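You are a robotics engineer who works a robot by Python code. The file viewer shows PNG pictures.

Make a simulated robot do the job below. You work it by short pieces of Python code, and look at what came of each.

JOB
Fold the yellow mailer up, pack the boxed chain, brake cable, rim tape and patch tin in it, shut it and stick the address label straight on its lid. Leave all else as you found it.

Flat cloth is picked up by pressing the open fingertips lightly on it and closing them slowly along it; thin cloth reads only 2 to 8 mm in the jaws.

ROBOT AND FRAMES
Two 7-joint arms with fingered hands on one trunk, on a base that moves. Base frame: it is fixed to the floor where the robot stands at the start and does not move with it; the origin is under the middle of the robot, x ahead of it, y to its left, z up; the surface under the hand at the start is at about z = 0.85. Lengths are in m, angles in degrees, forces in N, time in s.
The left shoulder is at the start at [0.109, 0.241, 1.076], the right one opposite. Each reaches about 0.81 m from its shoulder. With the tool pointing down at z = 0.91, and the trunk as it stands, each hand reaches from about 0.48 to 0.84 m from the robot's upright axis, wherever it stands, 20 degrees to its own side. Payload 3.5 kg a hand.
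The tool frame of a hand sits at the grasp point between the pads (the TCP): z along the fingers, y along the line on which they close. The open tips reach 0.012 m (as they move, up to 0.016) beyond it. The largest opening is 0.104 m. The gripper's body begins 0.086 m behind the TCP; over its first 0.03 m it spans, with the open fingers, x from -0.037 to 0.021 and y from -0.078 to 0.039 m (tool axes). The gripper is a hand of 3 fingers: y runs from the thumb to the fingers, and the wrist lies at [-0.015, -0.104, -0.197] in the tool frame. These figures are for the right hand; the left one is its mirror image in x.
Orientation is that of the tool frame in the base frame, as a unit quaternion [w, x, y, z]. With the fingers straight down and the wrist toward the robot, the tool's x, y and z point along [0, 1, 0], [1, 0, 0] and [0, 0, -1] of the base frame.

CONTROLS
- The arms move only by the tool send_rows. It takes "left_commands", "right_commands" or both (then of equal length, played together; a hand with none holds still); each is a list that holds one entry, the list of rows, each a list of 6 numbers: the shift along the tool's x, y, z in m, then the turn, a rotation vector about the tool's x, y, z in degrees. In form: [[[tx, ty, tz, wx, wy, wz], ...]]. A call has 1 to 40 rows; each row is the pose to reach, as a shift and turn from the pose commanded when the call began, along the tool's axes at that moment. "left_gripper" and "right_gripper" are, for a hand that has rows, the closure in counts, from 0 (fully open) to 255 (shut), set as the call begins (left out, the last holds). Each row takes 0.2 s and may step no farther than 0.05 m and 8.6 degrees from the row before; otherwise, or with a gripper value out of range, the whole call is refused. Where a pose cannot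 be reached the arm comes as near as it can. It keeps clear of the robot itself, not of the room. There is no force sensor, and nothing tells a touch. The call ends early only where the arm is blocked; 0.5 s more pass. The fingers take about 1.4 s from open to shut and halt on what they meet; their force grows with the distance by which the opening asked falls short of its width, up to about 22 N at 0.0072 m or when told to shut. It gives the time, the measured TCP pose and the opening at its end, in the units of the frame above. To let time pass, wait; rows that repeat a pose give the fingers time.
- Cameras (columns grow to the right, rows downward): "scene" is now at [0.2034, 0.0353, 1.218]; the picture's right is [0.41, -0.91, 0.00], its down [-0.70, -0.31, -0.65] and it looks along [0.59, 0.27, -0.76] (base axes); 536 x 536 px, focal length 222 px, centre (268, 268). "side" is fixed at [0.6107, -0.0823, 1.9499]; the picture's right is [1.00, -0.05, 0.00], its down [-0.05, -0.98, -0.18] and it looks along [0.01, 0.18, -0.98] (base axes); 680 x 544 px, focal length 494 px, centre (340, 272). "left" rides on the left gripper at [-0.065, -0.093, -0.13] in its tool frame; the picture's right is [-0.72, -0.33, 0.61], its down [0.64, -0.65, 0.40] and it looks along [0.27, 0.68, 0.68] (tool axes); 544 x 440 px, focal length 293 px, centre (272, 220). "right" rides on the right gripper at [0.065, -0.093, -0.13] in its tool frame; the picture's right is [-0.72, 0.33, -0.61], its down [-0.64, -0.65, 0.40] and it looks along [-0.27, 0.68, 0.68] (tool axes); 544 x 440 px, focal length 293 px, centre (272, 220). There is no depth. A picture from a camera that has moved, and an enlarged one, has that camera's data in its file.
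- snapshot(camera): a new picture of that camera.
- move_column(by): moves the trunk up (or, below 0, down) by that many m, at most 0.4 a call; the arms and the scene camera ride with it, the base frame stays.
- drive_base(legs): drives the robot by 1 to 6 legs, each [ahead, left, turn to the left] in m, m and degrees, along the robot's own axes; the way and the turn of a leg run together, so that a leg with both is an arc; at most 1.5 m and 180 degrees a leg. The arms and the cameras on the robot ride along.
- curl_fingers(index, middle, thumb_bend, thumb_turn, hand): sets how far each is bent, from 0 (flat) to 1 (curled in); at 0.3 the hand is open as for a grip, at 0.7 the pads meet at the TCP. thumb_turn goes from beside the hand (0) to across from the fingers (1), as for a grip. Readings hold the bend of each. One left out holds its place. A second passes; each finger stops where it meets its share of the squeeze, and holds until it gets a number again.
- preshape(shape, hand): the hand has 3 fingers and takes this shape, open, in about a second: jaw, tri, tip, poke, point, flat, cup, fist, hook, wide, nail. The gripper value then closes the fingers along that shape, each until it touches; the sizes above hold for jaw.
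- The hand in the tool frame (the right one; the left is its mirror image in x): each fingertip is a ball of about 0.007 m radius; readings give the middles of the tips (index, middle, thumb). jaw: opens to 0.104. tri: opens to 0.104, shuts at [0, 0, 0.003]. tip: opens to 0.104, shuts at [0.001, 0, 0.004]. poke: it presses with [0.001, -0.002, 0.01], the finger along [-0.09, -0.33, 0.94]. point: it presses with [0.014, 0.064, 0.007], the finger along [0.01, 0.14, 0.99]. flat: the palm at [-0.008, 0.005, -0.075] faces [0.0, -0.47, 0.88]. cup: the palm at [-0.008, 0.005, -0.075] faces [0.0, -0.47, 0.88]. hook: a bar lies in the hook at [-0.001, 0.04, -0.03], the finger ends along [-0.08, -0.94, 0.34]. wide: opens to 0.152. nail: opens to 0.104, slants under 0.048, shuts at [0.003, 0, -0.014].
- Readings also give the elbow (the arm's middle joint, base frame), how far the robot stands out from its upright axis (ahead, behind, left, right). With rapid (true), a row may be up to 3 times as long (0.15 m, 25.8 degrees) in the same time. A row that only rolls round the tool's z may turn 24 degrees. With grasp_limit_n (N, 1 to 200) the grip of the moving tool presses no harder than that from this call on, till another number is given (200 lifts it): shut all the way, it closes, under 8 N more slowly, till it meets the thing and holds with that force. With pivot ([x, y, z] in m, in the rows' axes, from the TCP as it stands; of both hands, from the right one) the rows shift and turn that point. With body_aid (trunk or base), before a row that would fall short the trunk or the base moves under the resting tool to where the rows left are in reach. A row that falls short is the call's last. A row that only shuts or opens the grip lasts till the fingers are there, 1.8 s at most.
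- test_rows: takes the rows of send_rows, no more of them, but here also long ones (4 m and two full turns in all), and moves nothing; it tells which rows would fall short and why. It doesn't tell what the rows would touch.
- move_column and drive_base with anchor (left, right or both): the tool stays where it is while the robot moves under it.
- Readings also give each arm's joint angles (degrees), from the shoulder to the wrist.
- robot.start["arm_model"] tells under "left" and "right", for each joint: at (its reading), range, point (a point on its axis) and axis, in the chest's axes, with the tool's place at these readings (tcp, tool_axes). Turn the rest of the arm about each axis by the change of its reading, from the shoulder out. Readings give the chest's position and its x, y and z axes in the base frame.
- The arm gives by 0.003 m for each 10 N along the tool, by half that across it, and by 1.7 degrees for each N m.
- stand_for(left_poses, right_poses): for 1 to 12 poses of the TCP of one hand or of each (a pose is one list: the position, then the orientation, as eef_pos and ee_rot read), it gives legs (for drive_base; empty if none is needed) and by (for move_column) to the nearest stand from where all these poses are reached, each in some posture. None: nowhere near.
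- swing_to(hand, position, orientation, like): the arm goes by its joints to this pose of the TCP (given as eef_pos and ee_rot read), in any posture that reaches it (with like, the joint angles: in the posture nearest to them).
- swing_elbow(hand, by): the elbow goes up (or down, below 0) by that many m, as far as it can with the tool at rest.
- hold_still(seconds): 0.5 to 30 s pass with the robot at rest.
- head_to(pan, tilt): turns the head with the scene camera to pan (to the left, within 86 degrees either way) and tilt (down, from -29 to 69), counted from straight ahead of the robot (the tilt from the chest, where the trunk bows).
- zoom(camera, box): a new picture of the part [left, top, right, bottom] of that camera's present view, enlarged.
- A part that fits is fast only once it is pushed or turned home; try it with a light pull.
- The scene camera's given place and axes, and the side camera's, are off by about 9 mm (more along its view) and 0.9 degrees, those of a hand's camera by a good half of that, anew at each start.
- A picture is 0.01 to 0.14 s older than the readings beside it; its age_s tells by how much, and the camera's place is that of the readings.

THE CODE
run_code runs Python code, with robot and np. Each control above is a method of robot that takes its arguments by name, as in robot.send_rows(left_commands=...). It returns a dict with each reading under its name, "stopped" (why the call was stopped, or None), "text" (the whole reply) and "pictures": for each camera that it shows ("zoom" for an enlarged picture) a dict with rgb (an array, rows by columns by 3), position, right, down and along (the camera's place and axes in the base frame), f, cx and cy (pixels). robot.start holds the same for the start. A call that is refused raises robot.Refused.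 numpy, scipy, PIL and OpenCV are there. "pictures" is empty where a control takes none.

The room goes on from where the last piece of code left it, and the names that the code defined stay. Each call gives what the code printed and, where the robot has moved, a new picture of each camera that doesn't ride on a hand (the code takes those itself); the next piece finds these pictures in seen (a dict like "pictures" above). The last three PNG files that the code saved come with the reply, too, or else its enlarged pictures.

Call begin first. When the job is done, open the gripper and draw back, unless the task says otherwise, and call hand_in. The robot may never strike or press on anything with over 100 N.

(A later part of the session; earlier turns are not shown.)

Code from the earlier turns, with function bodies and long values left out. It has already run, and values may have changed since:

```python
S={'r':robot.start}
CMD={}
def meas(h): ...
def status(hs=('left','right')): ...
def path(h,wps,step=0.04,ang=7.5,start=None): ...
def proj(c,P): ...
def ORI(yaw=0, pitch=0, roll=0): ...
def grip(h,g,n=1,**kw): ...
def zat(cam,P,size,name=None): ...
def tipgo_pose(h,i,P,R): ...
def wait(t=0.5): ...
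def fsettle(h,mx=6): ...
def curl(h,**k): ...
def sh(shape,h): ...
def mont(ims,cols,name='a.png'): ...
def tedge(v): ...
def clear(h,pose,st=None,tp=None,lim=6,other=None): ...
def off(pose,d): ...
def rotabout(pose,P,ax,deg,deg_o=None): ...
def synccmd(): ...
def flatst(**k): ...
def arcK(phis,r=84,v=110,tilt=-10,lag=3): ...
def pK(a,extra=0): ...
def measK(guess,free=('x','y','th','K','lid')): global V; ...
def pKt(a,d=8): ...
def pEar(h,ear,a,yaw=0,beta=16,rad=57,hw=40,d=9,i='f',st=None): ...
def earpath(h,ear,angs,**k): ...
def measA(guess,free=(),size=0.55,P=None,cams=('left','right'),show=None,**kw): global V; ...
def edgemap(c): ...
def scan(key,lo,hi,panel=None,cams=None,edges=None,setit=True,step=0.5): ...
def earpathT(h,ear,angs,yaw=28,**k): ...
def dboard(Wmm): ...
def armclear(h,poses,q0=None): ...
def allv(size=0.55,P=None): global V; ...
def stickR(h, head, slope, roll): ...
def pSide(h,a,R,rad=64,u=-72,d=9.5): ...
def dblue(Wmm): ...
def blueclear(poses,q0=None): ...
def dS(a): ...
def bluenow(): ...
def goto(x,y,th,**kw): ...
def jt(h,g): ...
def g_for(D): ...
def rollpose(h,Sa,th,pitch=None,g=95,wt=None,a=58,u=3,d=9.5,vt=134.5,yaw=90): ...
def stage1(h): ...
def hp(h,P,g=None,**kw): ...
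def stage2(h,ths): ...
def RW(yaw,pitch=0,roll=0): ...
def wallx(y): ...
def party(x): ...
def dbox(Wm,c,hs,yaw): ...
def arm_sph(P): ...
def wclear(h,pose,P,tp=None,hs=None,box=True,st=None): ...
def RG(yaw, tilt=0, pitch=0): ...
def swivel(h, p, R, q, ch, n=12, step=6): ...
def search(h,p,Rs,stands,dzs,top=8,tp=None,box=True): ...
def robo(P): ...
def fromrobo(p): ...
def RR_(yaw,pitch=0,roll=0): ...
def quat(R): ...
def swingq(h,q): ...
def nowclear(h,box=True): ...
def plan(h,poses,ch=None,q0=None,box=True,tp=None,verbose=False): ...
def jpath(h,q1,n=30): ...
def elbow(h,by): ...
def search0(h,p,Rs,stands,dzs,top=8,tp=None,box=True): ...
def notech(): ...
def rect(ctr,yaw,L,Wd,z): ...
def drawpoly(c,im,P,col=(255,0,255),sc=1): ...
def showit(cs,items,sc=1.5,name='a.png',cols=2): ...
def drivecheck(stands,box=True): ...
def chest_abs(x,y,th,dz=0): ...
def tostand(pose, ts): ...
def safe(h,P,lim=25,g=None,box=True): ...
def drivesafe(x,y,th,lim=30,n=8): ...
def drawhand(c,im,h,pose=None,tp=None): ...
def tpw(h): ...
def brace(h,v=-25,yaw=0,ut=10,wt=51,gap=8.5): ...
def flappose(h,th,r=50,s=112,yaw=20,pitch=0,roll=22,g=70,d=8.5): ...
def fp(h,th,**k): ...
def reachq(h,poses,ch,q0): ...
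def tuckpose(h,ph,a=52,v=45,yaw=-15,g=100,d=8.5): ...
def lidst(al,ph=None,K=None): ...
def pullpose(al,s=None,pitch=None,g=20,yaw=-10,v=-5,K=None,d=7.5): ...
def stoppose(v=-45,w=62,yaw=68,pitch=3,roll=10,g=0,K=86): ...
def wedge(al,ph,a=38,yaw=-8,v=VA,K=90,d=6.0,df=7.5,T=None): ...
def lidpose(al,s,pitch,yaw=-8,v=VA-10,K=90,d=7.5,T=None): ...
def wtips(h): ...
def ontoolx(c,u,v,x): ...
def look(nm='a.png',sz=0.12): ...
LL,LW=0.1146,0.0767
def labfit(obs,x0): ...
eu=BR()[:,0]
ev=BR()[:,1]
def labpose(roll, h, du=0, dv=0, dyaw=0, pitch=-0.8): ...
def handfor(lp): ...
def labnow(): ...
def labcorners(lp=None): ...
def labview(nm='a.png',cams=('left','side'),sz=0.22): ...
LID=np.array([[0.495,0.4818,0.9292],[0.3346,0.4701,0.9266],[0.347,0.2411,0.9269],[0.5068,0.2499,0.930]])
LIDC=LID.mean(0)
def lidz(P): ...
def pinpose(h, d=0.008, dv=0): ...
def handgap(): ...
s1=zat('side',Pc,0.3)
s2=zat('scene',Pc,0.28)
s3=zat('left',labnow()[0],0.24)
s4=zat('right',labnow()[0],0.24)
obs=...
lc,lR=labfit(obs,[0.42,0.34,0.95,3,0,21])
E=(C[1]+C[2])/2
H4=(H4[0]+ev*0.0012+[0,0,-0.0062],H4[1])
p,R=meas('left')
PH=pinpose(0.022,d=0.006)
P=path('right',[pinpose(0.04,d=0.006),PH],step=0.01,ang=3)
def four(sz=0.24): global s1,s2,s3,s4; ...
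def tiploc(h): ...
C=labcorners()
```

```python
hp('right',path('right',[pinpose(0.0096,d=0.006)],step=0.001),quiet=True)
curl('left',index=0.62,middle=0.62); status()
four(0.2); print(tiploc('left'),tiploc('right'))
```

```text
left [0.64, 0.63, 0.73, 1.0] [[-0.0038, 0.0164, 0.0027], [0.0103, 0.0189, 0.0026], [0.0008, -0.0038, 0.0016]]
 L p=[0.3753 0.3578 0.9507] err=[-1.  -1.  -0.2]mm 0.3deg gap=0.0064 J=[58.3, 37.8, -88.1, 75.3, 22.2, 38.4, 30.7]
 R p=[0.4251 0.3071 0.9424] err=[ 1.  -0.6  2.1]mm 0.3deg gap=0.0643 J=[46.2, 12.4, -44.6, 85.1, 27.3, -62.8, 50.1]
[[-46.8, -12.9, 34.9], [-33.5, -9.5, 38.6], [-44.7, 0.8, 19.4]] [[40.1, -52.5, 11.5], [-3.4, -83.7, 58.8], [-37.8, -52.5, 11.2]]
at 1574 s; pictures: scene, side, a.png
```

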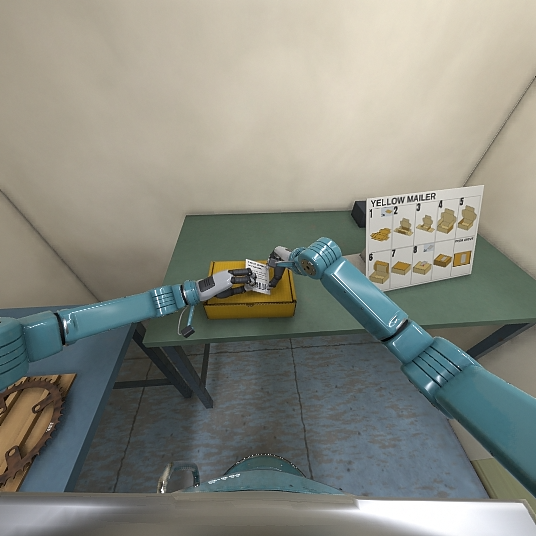

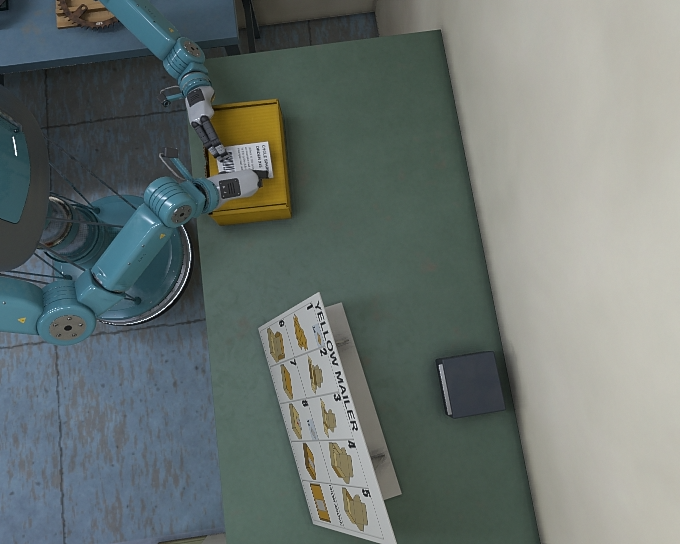

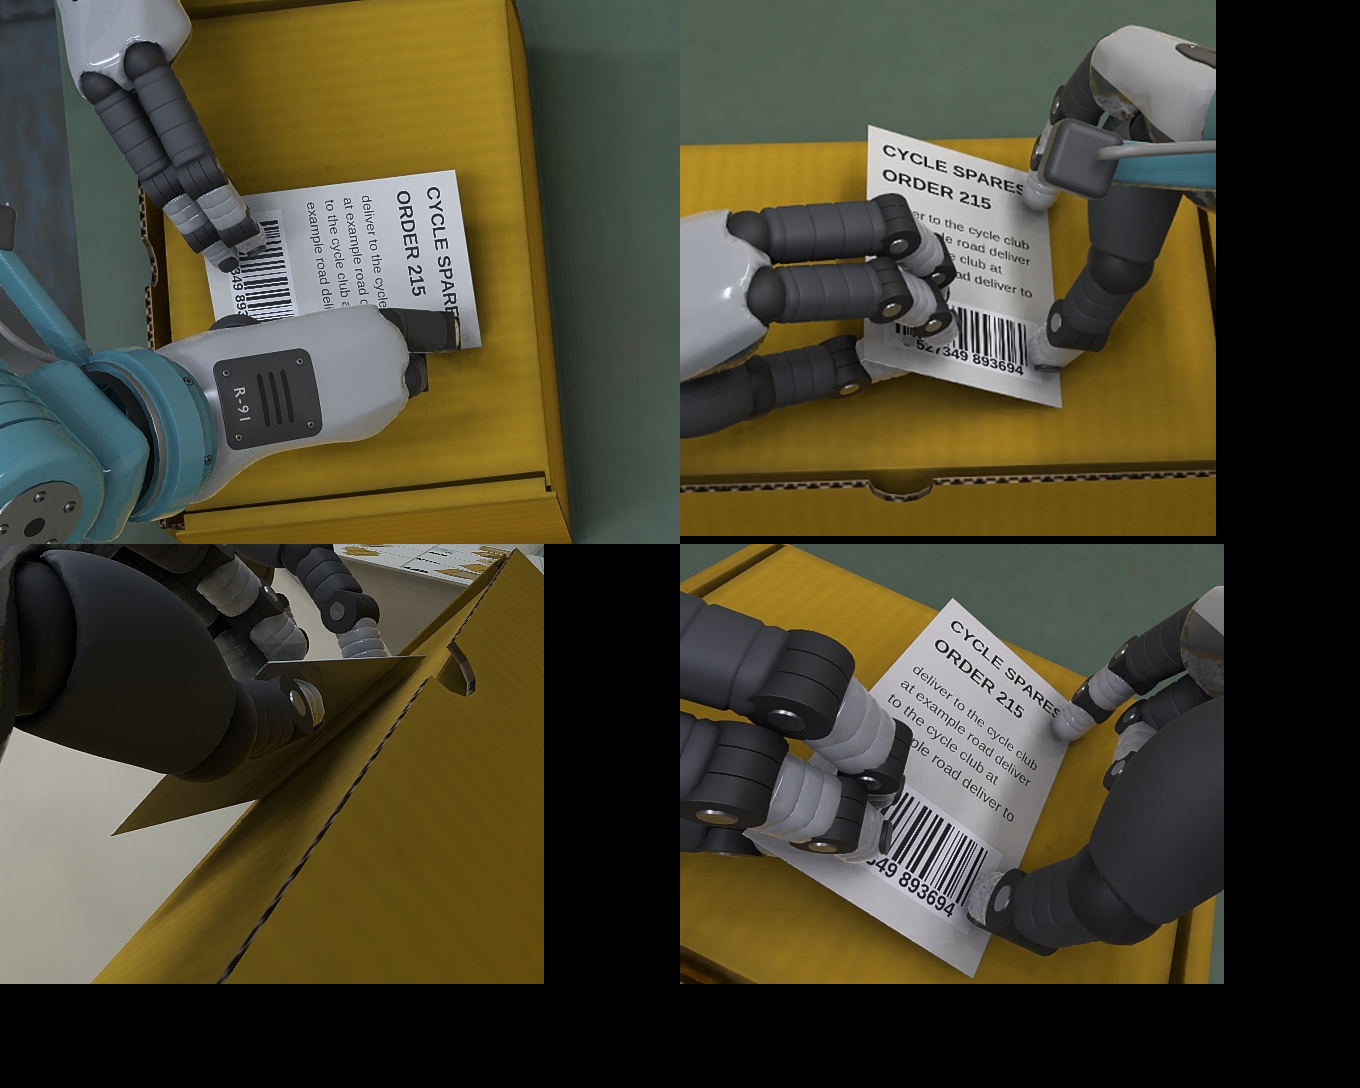

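```python
curl('left',thumb_bend=0.67); print(tiploc('left'),tiploc('right'))
bk=-CMD['left'][1][:,2].copy(); bk[2]=0; bk/=np.linalg.norm(bk); print(bk)
hp('left',path('left',[(CMD['left'][0]+bk*0.006,CMD['left'][1])],step=0.0015),quiet=True); wait(0.5); status()
four(0.2); print(tiploc('left'),tiploc('right'))
```

```text
left [0.64, 0.63, 0.67, 1.0] [[-0.0038, 0.0164, 0.0027], [0.0103, 0.0189, 0.0026], [-0.0005, -0.0156, 0.0041]]
[[-46.6, -12.8, 35.1], [-33.3, -9.4, 38.8], [-45.9, 5.2, 8.4]] [[44.2, -50.6, 10.2], [-2.8, -80.7, 51.0], [-44.8, -51.6, 10.0]]
[-0.4624  0.8867  0.    ]
 L p=[0.3731 0.3633 0.95  ] err=[-0.5 -0.8 -0.9]mm 0.3deg gap=0.0165 J=[58.0, 38.7, -88.0, 75.8, 22.1, 38.7, 30.7]
 R p=[0.4224 0.307  0.9409] err=[-1.7 -0.7  0.6]mm 0.2deg gap=0.0725 J=[46.1, 12.3, -44.7, 85.0, 27.4, -62.9, 50.1]
[[-48.7, -7.2, 34.2], [-35.4, -3.9, 37.9], [-47.9, 10.7, 7.5]] [[40.5, -51.6, 8.9], [-5.4, -81.8, 51.0], [-44.8, -52.8, 9.6]]
at 1577 s; pictures: scene, side, a.png
```

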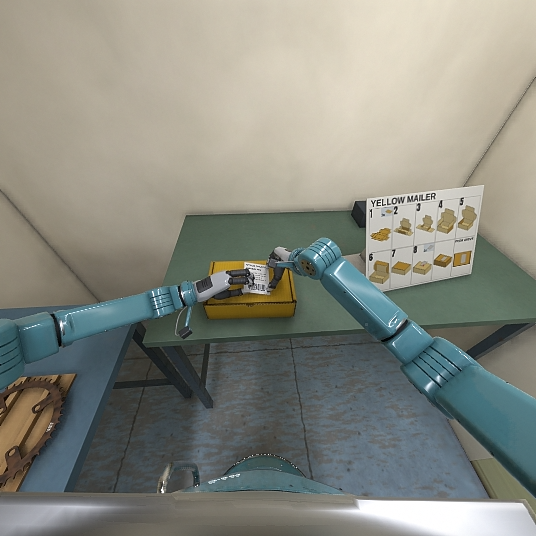

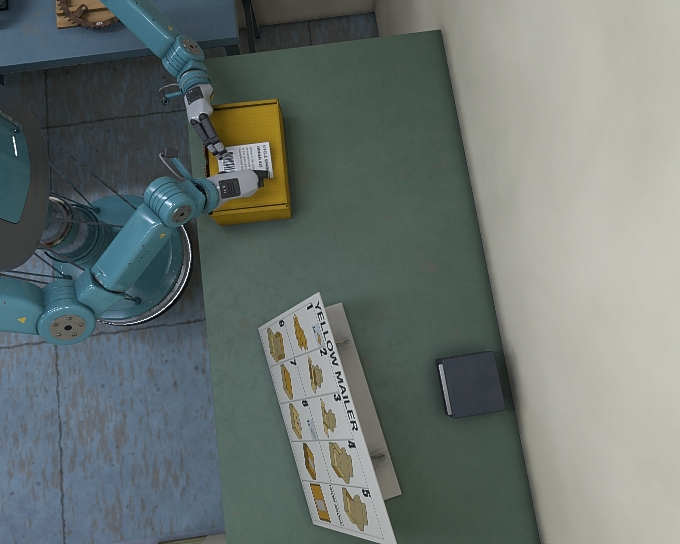

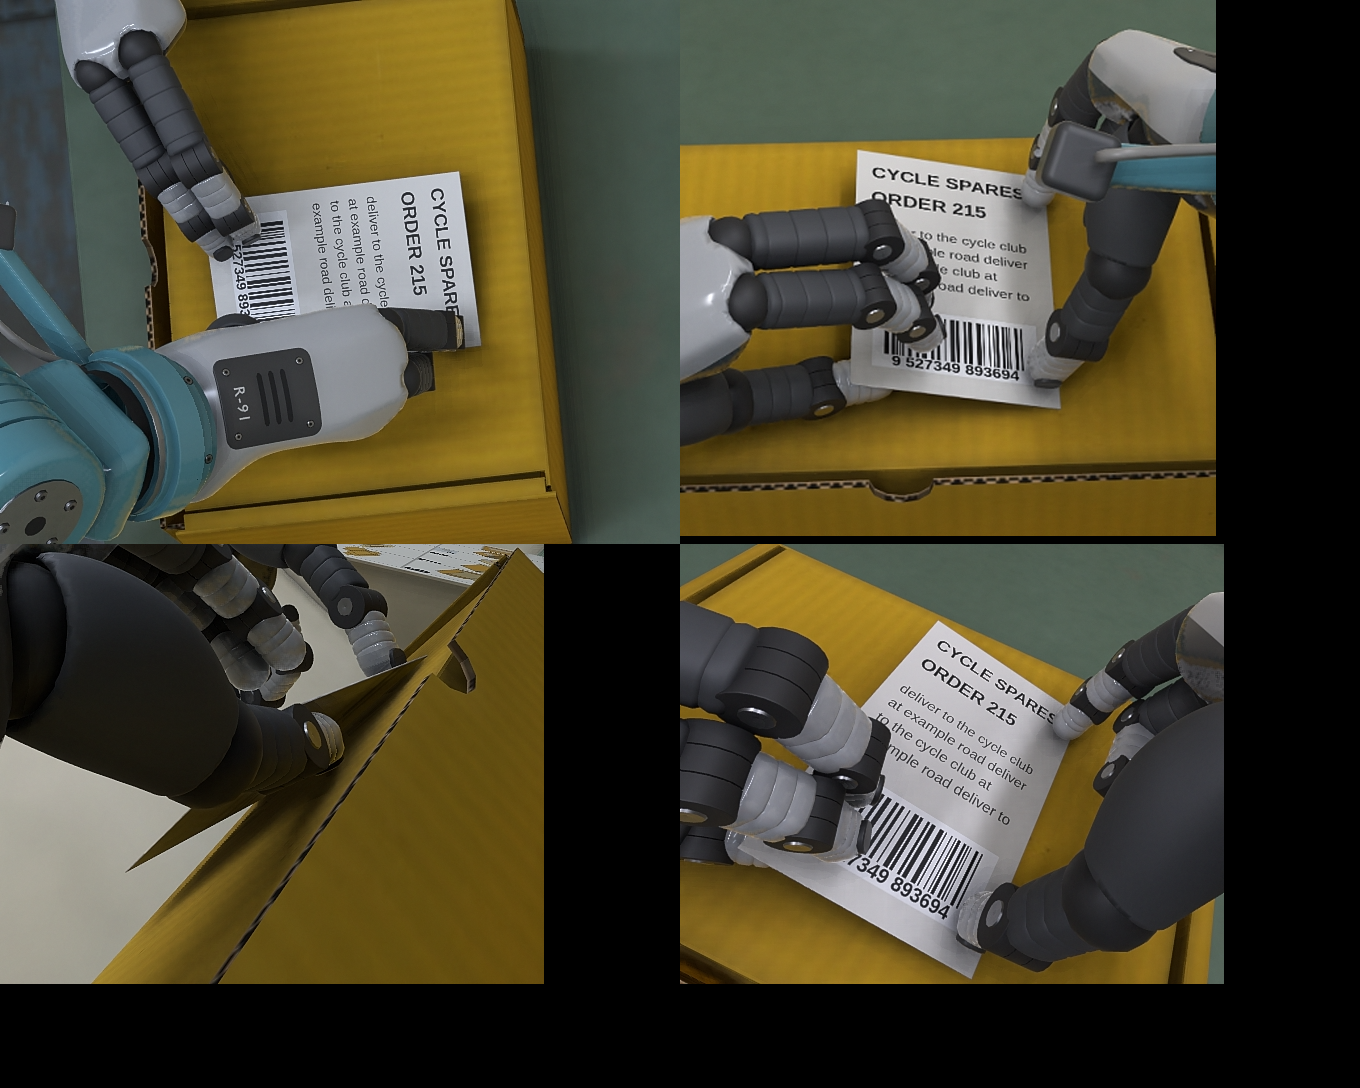

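```python
hp('right',path('right',[pinpose(0.0078,d=0.006)],step=0.001),quiet=True)
hp('left',path('left',[(CMD['left'][0]+bk*0.024+[0,0,0.003],CMD['left'][1])],step=0.002),quiet=True); wait(0.5); status()
four(0.2); print(tiploc('left'),tiploc('right'))
```

```text
L p=[0.3615 0.3847 0.953 ] err=[-1.  -0.7 -0.9]mm 0.3deg gap=0.0148 J=[57.4, 43.0, -87.8, 79.3, 21.8, 39.6, 30.7]
 R p=[0.4242 0.3086 0.9419] err=[-0.2  0.6  2.4]mm 0.3deg gap=0.0722 J=[45.7, 12.1, -44.7, 85.4, 26.0, -62.8, 51.2]
[[-60.0, 12.4, 36.5], [-45.2, 17.9, 39.9], [-58.2, 32.3, 13.9]] [[42.5, -50.8, 10.2], [-4.2, -80.4, 51.9], [-42.6, -48.9, 11.2]]
at 1581 s; pictures: scene, side, a.png
```

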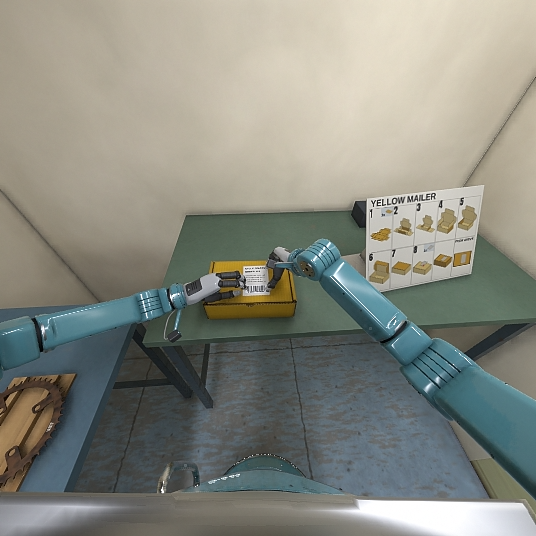

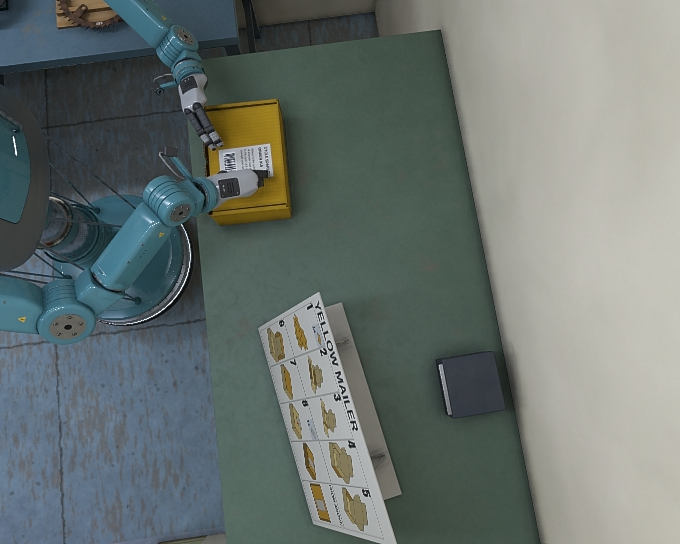

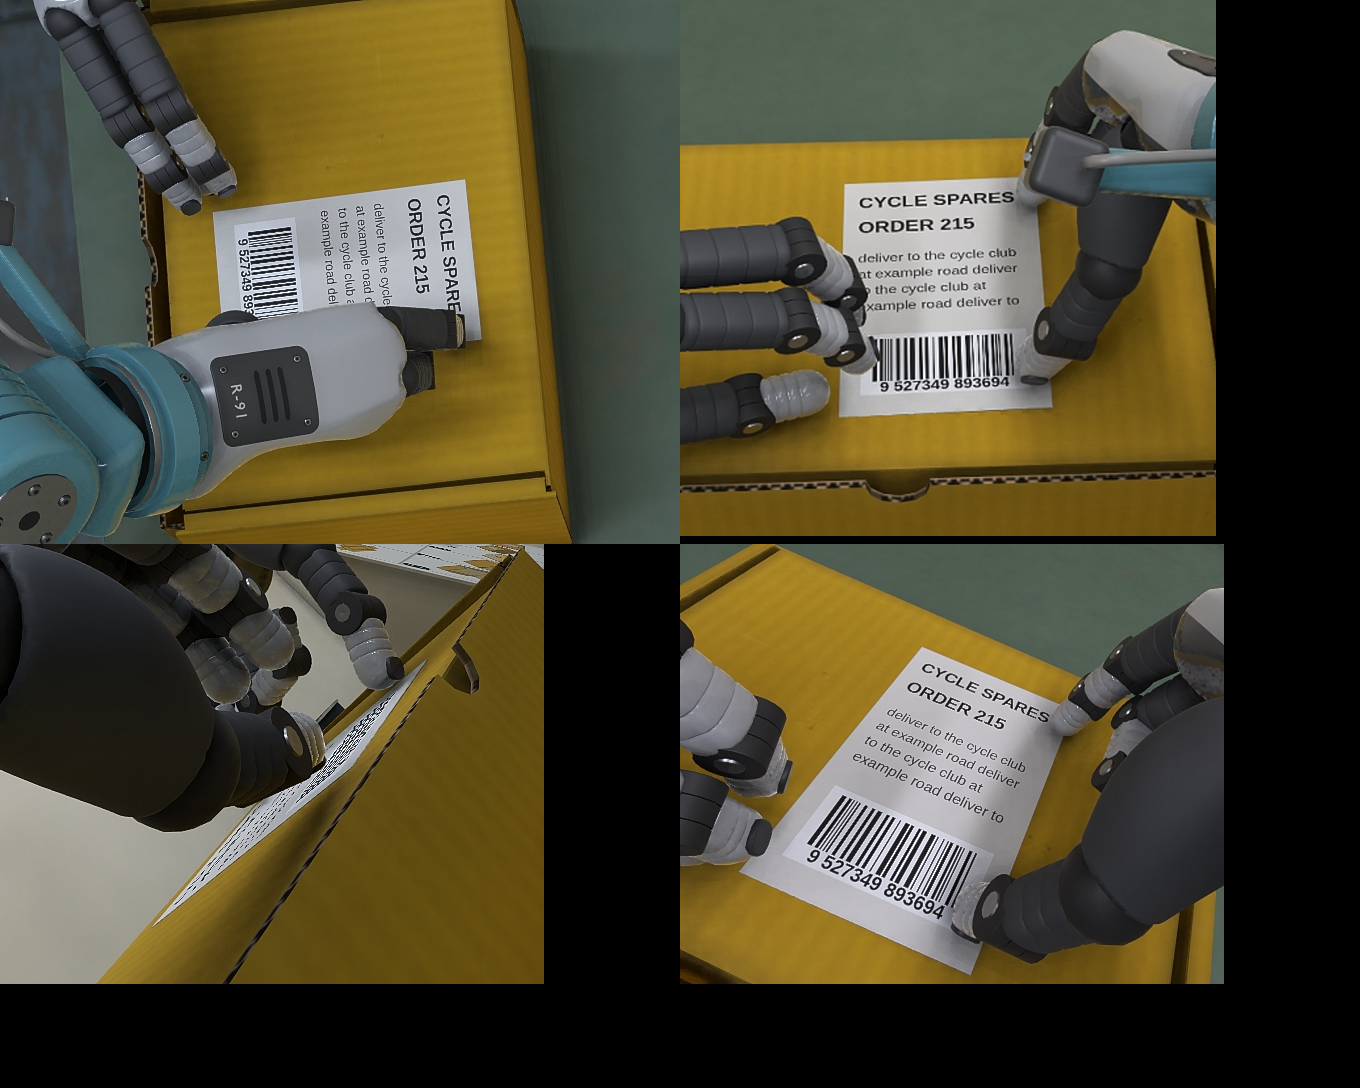

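```python
p,R=CMD['left']
P=path('left',[(p+bk*0.01+[0,0,0.02],R),(p+bk*0.09+[0,0,0.09],R)],step=0.015); print(plan('left',P)); hp('left',P)
hp('right',path('right',[pinpose(0.02,d=0.006)],step=0.004),quiet=True)
hp('right',path('right',[pinpose(0.07,d=0.006,dv=-0.06)],step=0.02)); wait(0.5)
four(0.27)
LF=labpose(0,0.0005,dyaw=0,pitch=-1)
for c_ in (s1,s2,s4): print(np.round([proj(c_,q) for q in labcorners(LF)]).tolist(),np.round([proj(c_,q) for q in LID]).tolist())
```

```text
({'board': 382, 'wall': 542, 'part': 999, 'disp': 643, 'table': 87, 'box': 15}, np.float64(0.2), array([ 65.,  65., -89., 100.,  21.,  39.,  39.]), array([0.03, 0.81, 1.19]))
 L p=[0.3202 0.4645 1.0438] err=[-0.6 -0.7 -0.1]mm 0.3deg gap=0.0148 J=[63.9, 64.8, -87.7, 100.2, 19.8, 38.4, 39.3]
 R p=[0.4269 0.2482 1.0008] err=[-0.8  0.  -0.9]mm 0.2deg gap=0.0718 J=[48.6, 20.1, -38.9, 94.3, 35.0, -71.0, 48.0]
[[214.0, 216.0], [225.0, 378.0], [482.0, 351.0], [468.0, 189.0]] [[503.0, -16.0], [152.0, 27.0], [181.0, 510.0], [543.0, 471.0]]
[[191.0, 376.0], [351.0, 372.0], [341.0, 202.0], [199.0, 205.0]] [[23.0, 179.0], [-14.0, 422.0], [476.0, 409.0], [443.0, 171.0]]
[[39.0, 299.0], [199.0, 377.0], [325.0, 181.0], [210.0, 129.0]] [[100.0, 46.0], [-219.0, 251.0], [295.0, 505.0], [425.0, 194.0]]
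at 1587 s; pictures: scene, side, a.png
```

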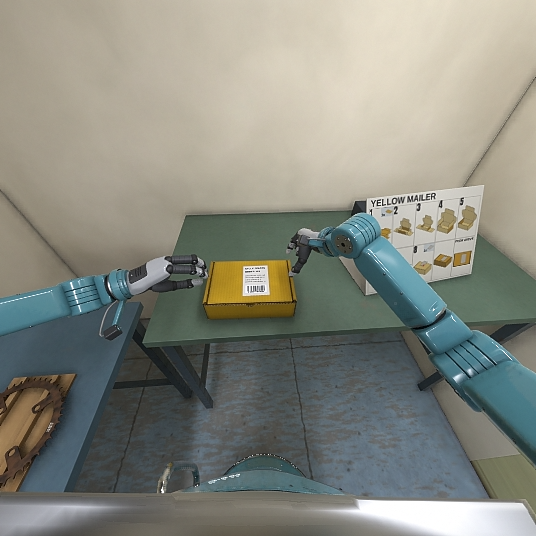

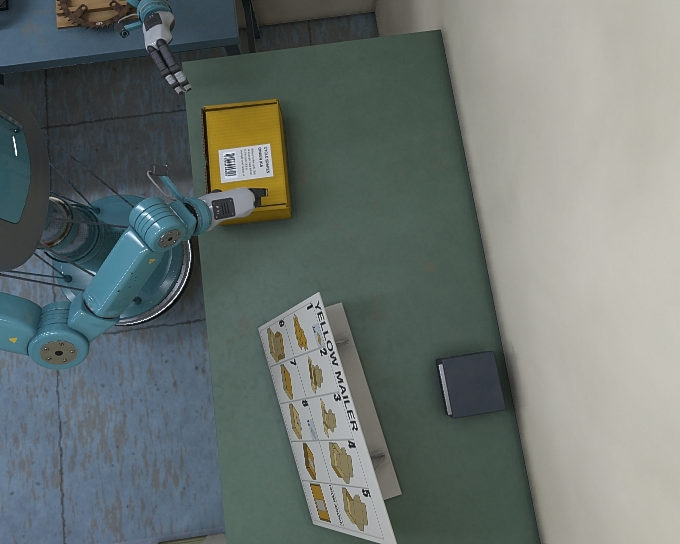

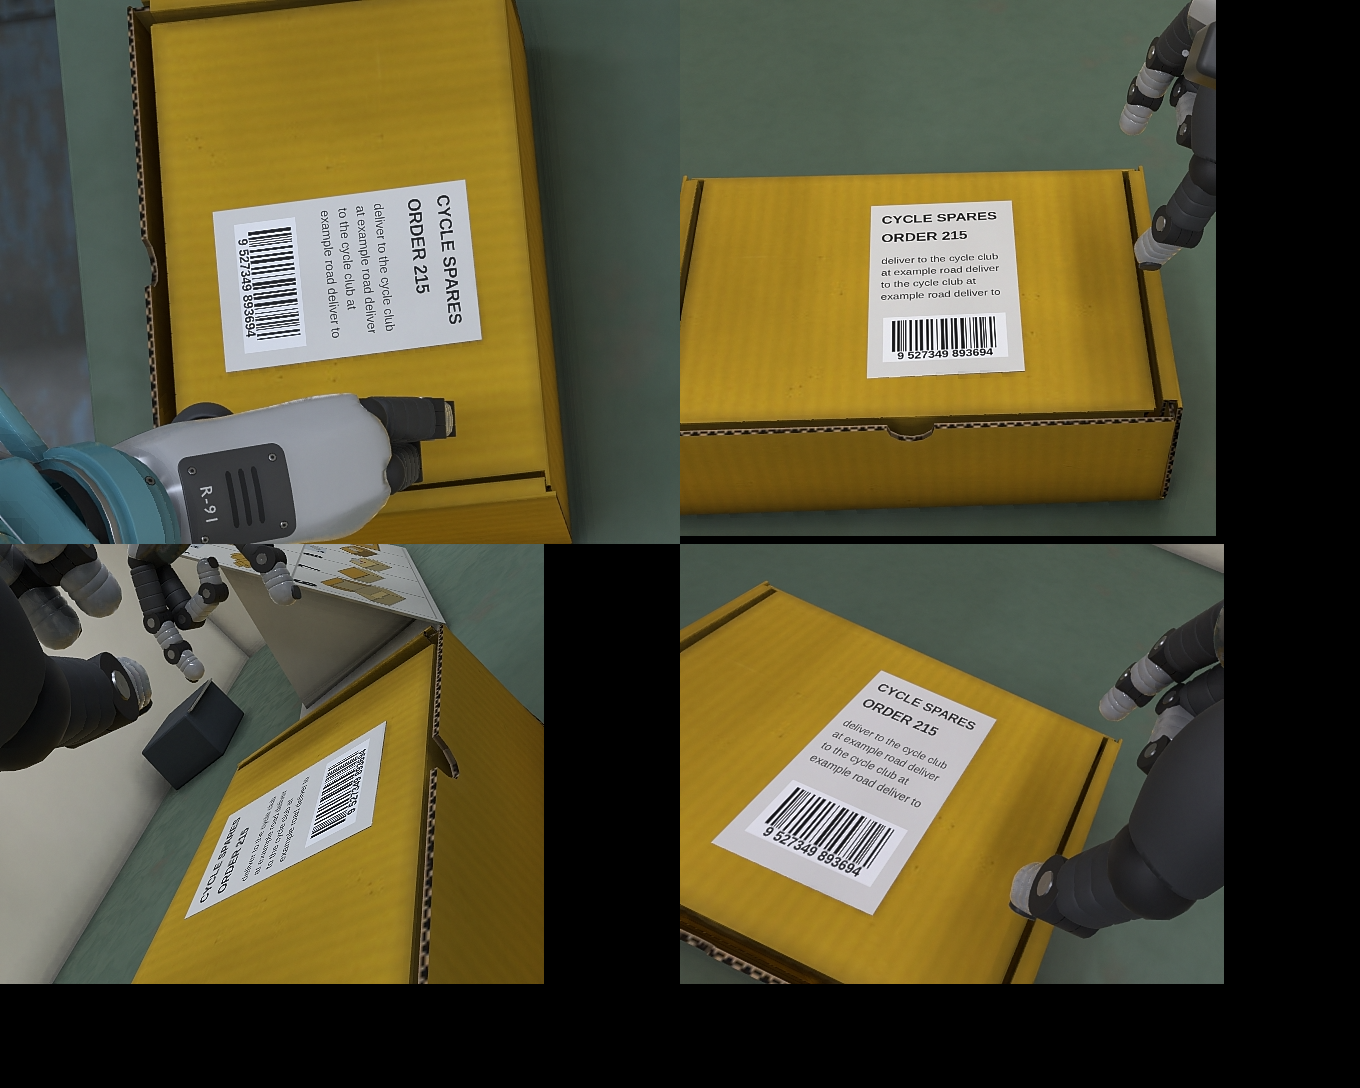

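```python
lc,lR=labfit([(s1,'nl',(212.5,211)),(s1,'nr',(226,372)),(s1,'fr',(482,340)),(s1,'fl',(465,180)),(s2,'nl',(187,378)),(s2,'nr',(345,371)),(s2,'fr',(332,200.5)),(s2,'fl',(191,206))],[0.42,0.34,0.93,3,0,0])
C=labcorners((lc,lR)); print(np.round(np.c_[(C-LIDC)@eu,(C-LIDC)@ev,[q[2]-lidz(q) for q in C]]*1000,1))
v0=(lc-LIDC)@ev+0.019
def pressat(d,h=0.0062,hold=1.5):
    hp('right',path('right',[pinpose(0.025,d=d,dv=v0)],step=0.02),quiet=True)
    hp('right',path('right',[pinpose(0.013,d=d,dv=v0)],step=0.006)+path('right',[pinpose(h,d=d,dv=v0)],step=0.002,start=pinpose(0.013,d=d,dv=v0)),quiet=True); wait(hold)
    print('press',d,'short mm',np.round((meas('right')[0]-CMD['right'][0])*1000,1),tiploc('right'))
    hp('right',path('right',[pinpose(0.025,d=d,dv=v0)],step=0.006),quiet=True)
pressat(LW/2)
four(0.27)
```

```text
label ctr [0.4216 0.3453 0.9288] yaw,pitch(nose down+),roll [ 4.2 -1.3 -0.6] res mm [-0.   0.1 -0.2  0.2  0.   0.2  0.3 -0.2 -0.5  0.1  0.4 -0.1  0.1 -0.1 -0.2  0.1]
[[-58.1  22.   -0. ]
 [-56.8 -54.7   0.8]
 [ 57.8 -52.8   1.4]
 [ 56.5  23.9   0.5]]
press 0.03835 short mm [0.7 0.3 4.2] [[43.1, -14.9, 10.2], [-3.2, -44.6, 52.2], [-43.1, -14.2, 10.0]]
at 1593 s; pictures: scene, side, a.png
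```

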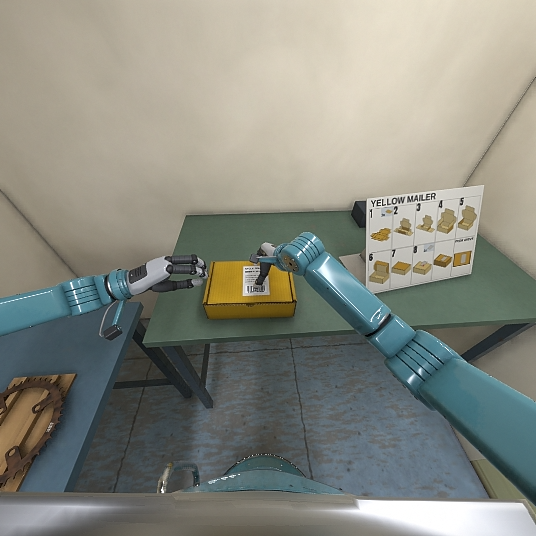

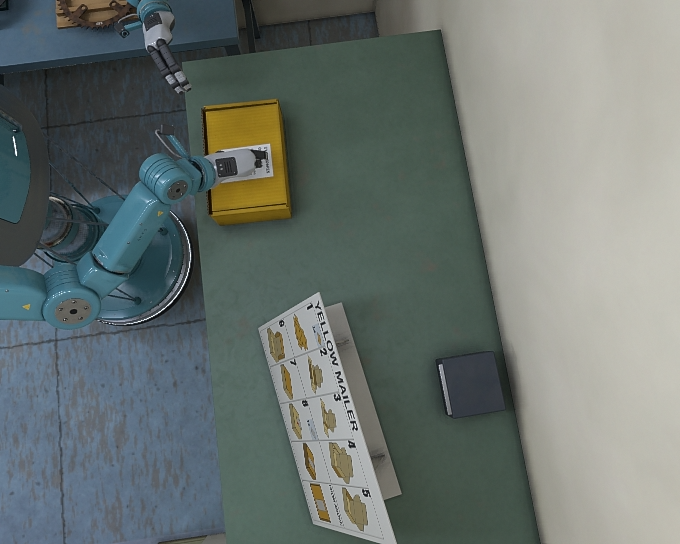

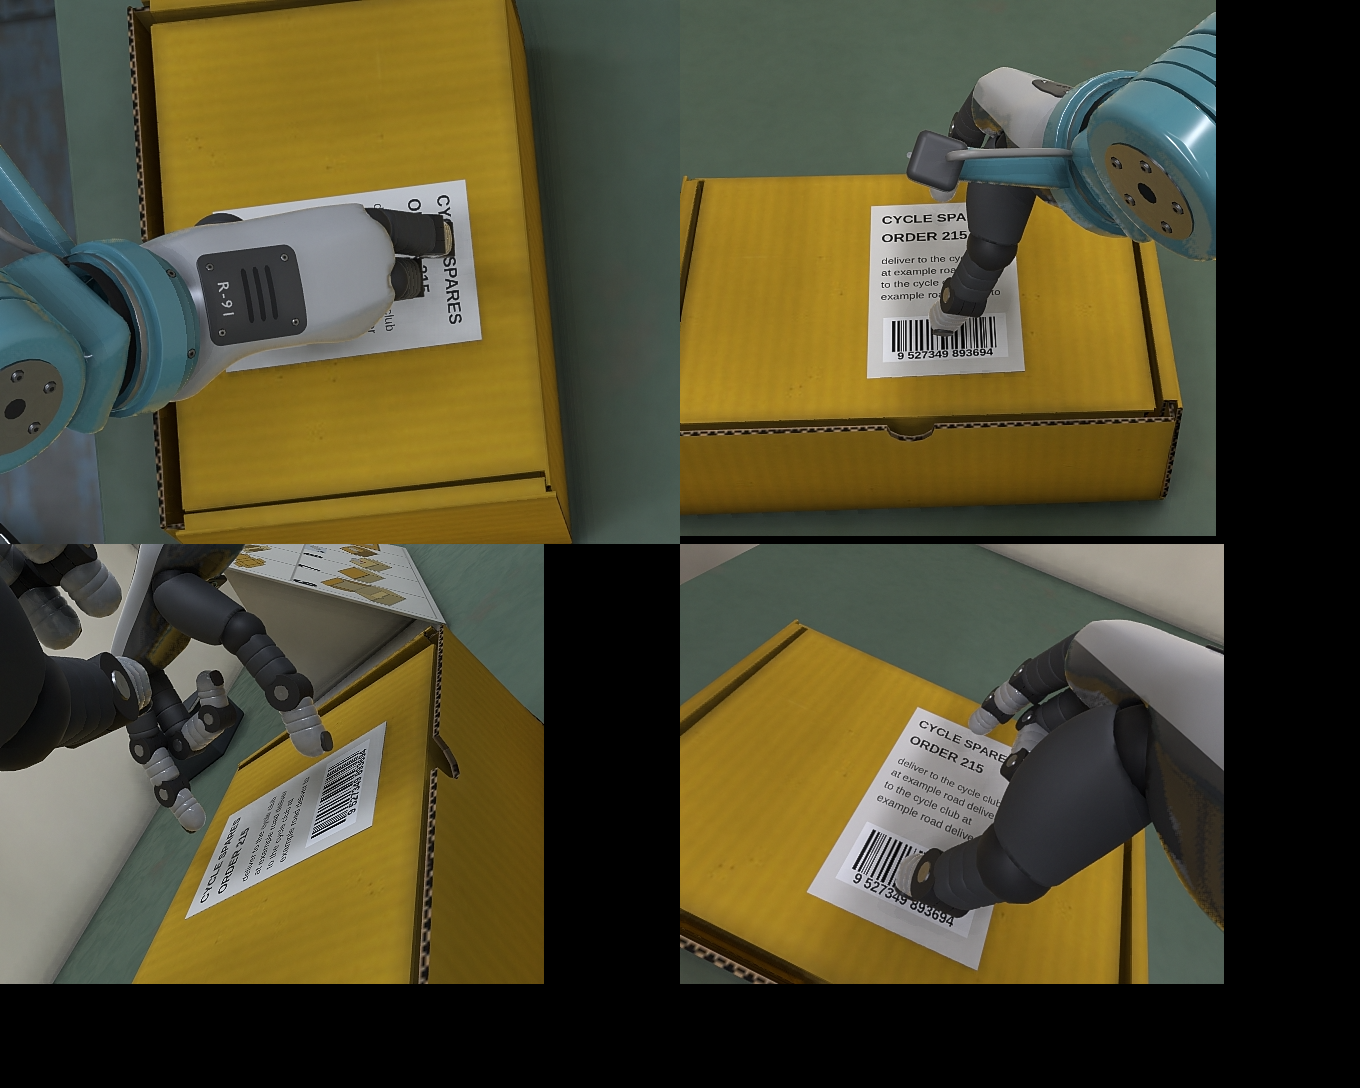

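```python
print(plan('right',[pinpose(0.0062,d=LW-0.009,dv=v0)]))
pressat(LW-0.010); pressat(0.010)
grip('right',175,n=4); fsettle('right'); print(S['r']['right_fingertips'])
pressat(0.010); pressat(LW/2); pressat(LW-0.010)
four(0.27)
```

```text
({'board': 286, 'wall': 444, 'part': 708, 'disp': 554, 'table': 138, 'box': -3}, np.float64(0.0), array([ 48.,   3., -48.,  78.,  19., -62.,  56.]), array([0.12, 0.08, 1.05]))
press 0.06670000000000001 short mm [-0.1  1.   2.8] [[42.5, 14.2, 8.8], [-3.9, -15.6, 50.7], [-41.8, 13.8, 9.3]]
press 0.01 short mm [1.5 0.4 4.2] [[44.0, -43.3, 10.1], [-2.6, -73.0, 51.7], [-42.0, -43.9, 11.0]]
[[0.0003, 0.0233, 0.0055], [-0.0092, -0.0031, -0.0466], [-0.0003, -0.0251, 0.0022]]
press 0.01 short mm [-1.2 -0.1  5.3] [[23.1, -43.7, 11.4], [-7.4, -73.4, 53.1], [-23.7, -43.4, 10.6]]
press 0.03835 short mm [0.6 0.8 4. ] [[24.0, -14.7, 10.3], [-5.7, -44.6, 52.3], [-22.8, -14.7, 10.1]]
press 0.06670000000000001 short mm [0.1 0.6 3.4] [[24.2, 13.6, 9.5], [-5.4, -16.5, 51.5], [-23.9, 13.5, 9.6]]
at 1620 s; pictures: scene, side, a.png
```

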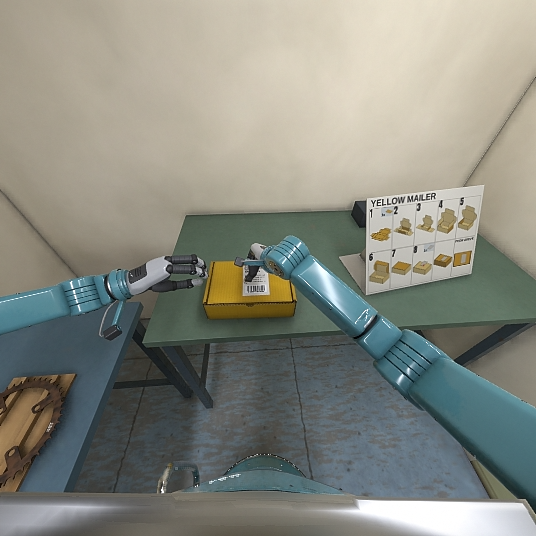

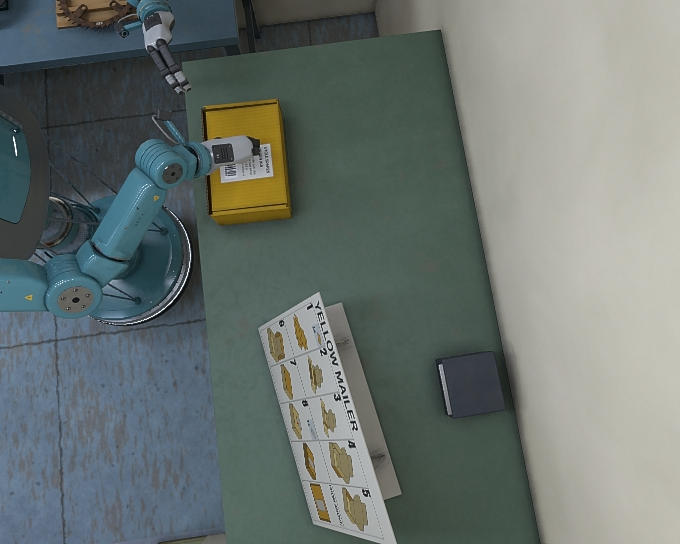

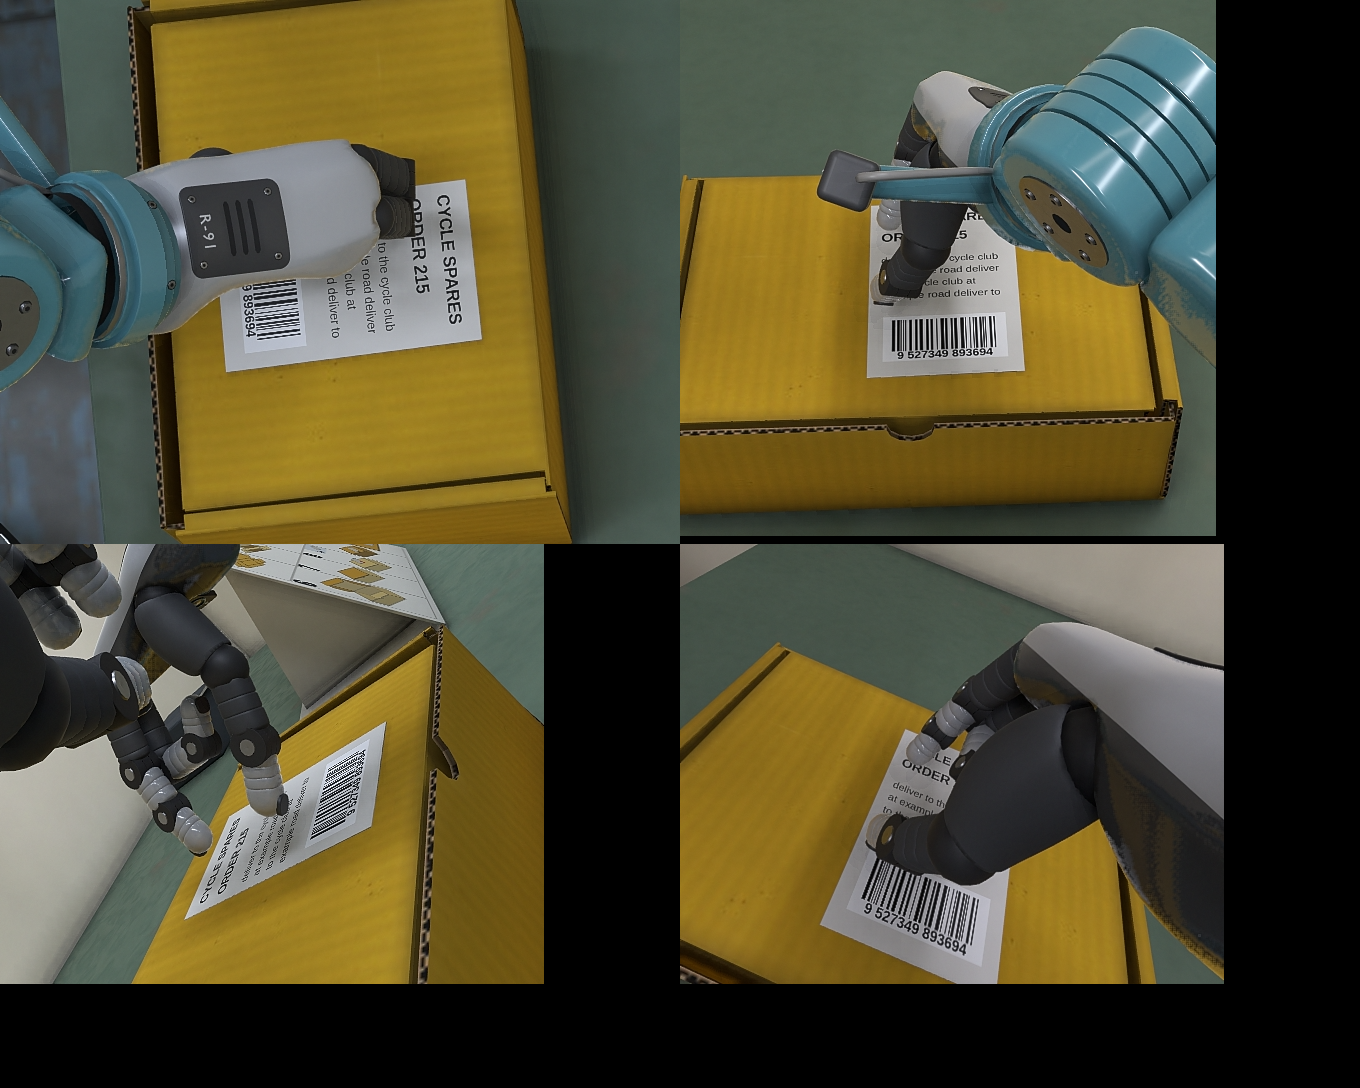

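```python
grip('right',235,n=4); fsettle('right'); print(S['r']['right_fingertips'])
pressat(LW/2,hold=2)
grip('right',130,n=4); fsettle('right'); print(S['r']['right_fingertips'])
before=zat('side',LIDC,0.3)
d=LW/2+0.005
hp('right',path('right',[pinpose(0.014,d=d,dv=v0)],step=0.006),quiet=True); 
hp('right',path('right',[pinpose(0.0088,d=d,dv=v0)],step=0.002),quiet=True); wait(0.5); print(np.round((meas('right')[0]-CMD['right'][0])*1000,1),tiploc('right'))
hp('right',path('right',[pinpose(0.0088,d=d-0.006,dv=v0)],step=0.001),quiet=True); wait(0.5); print(np.round((meas('right')[0]-CMD['right'][0])*1000,1),tiploc('right'))
hp('right',path('right',[pinpose(0.025,d=d-0.006,dv=v0)],step=0.004),quiet=True)
after=zat('side',LIDC,0.3)
mont([before,after],2,'a.png')
```

```text
[[0.0009, 0.0116, 0.004], [-0.0089, -0.0035, -0.0478], [-0.0005, -0.0128, 0.0033]]
press 0.03835 short mm [-1.4  0.4  3.9] [[10.8, -14.9, 10.2], [-7.2, -44.7, 52.8], [-13.6, -14.9, 10.1]]
[[0.0003, 0.0335, 0.0036], [-0.0086, -0.0044, -0.0468], [-0.0008, -0.034, 0.0026]]
[ 0.5 -0.5  1.8] [[34.2, -11.1, 10.6], [-5.4, -39.6, 52.3], [-33.5, -10.4, 11.0]]
[-0.2 -0.1  2.8] [[32.1, -17.1, 11.5], [-5.9, -45.4, 53.0], [-32.5, -16.5, 12.2]]
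at 1636 s; pictures: scene, side, a.png
```

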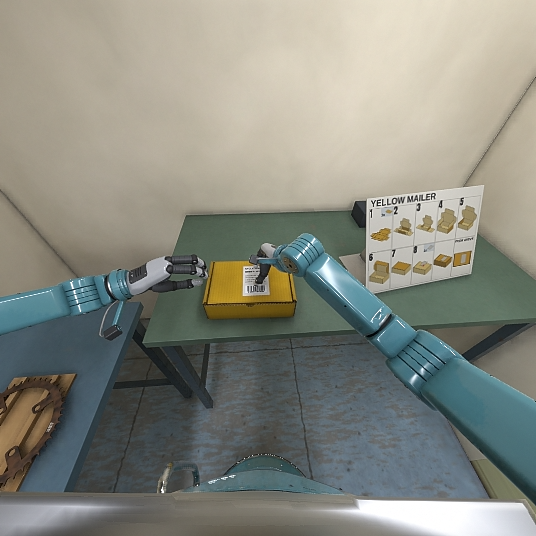

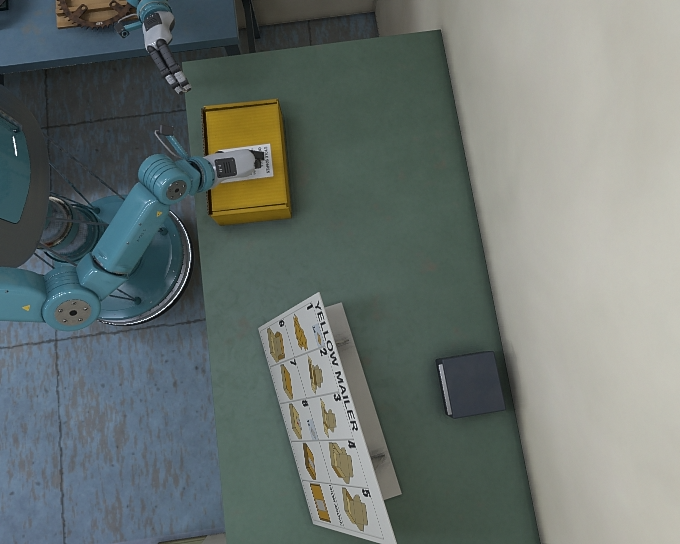

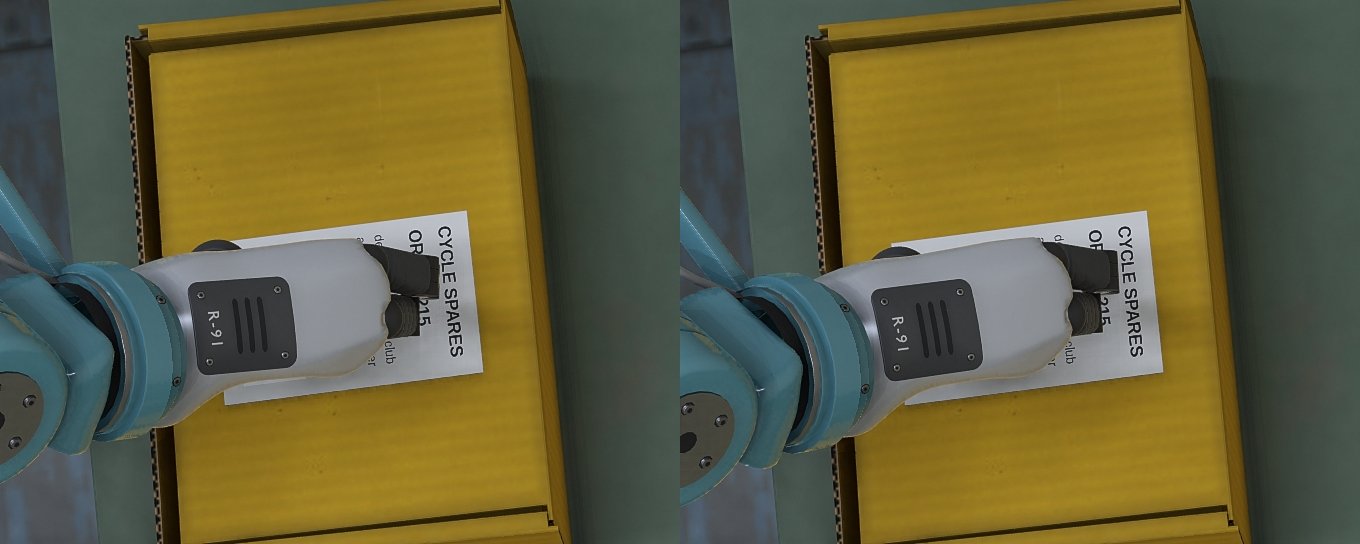

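```python
hp('right',path('right',[pinpose(0.09,d=LW/2,dv=v0-0.01)],step=0.02),quiet=True)
sh('point','right'); fsettle('right'); print(S['r']['right_fingertips'])
RP=ORI(20,14,5)
def ptpose(u,v,h): 
    Pq=LIDC+eu*u+ev*v; Pq[2]=lidz(Pq)+h; return tipgo_pose('right',0,Pq,RP)
vc=v0-0.019
print(clear('right',ptpose(0,vc,0.007),lim=30))
safe('right',path('right',[ptpose(0,vc,0.06),ptpose(0,vc,0.02)],step=0.02,ang=5),lim=8); wait(0.5)
four(0.2); print(tiploc('right'))
```

```text
[[0.0143, 0.0622, 0.0003], [-0.0096, -0.0071, -0.0573], [0.0169, 0.0312, -0.0271]]
{'mid2-F': 26.0, 'mid3-F': 26.0, 'th1-F': 24.6, 'th2-F': 25.5, 'idx2-lid': 14.0, 'idx3-lid': -2.2, 'mid1-lid': 10.3, 'mid2-lid': 10.8, 'mid3-lid': 18.1, 'th1-lid': 22.6, 'th2-lid': 13.5, 'th3-lid': 13.5, 'mid2-tuck': 21.0, 'mid3-tuck': 21.0, 'th1-tuck': 23.5, 'th2-tuck': 21.7, 'th3-tuck': 23.8}
({'board': 273, 'wall': 442, 'part': 627, 'disp': 548, 'table': 146, 'box': 11}, np.float64(0.0), array([ 43.,  19., -57., 101.,  14., -63.,  43.]), array([ 0.1 , -0.01,  1.04]))
 R p=[0.3738 0.3096 0.9319] err=[ 2.5 -0.  -0.3]mm 0.3deg gap=0.0002 J=[43.6, 19.4, -57.4, 101.1, 14.2, -62.2, 43.8]
[[2.2, -15.4, 20.0], [-64.7, -69.1, 57.7], [-32.6, -27.3, 39.7]]
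at 1643 s; pictures: scene, side, a.png
```

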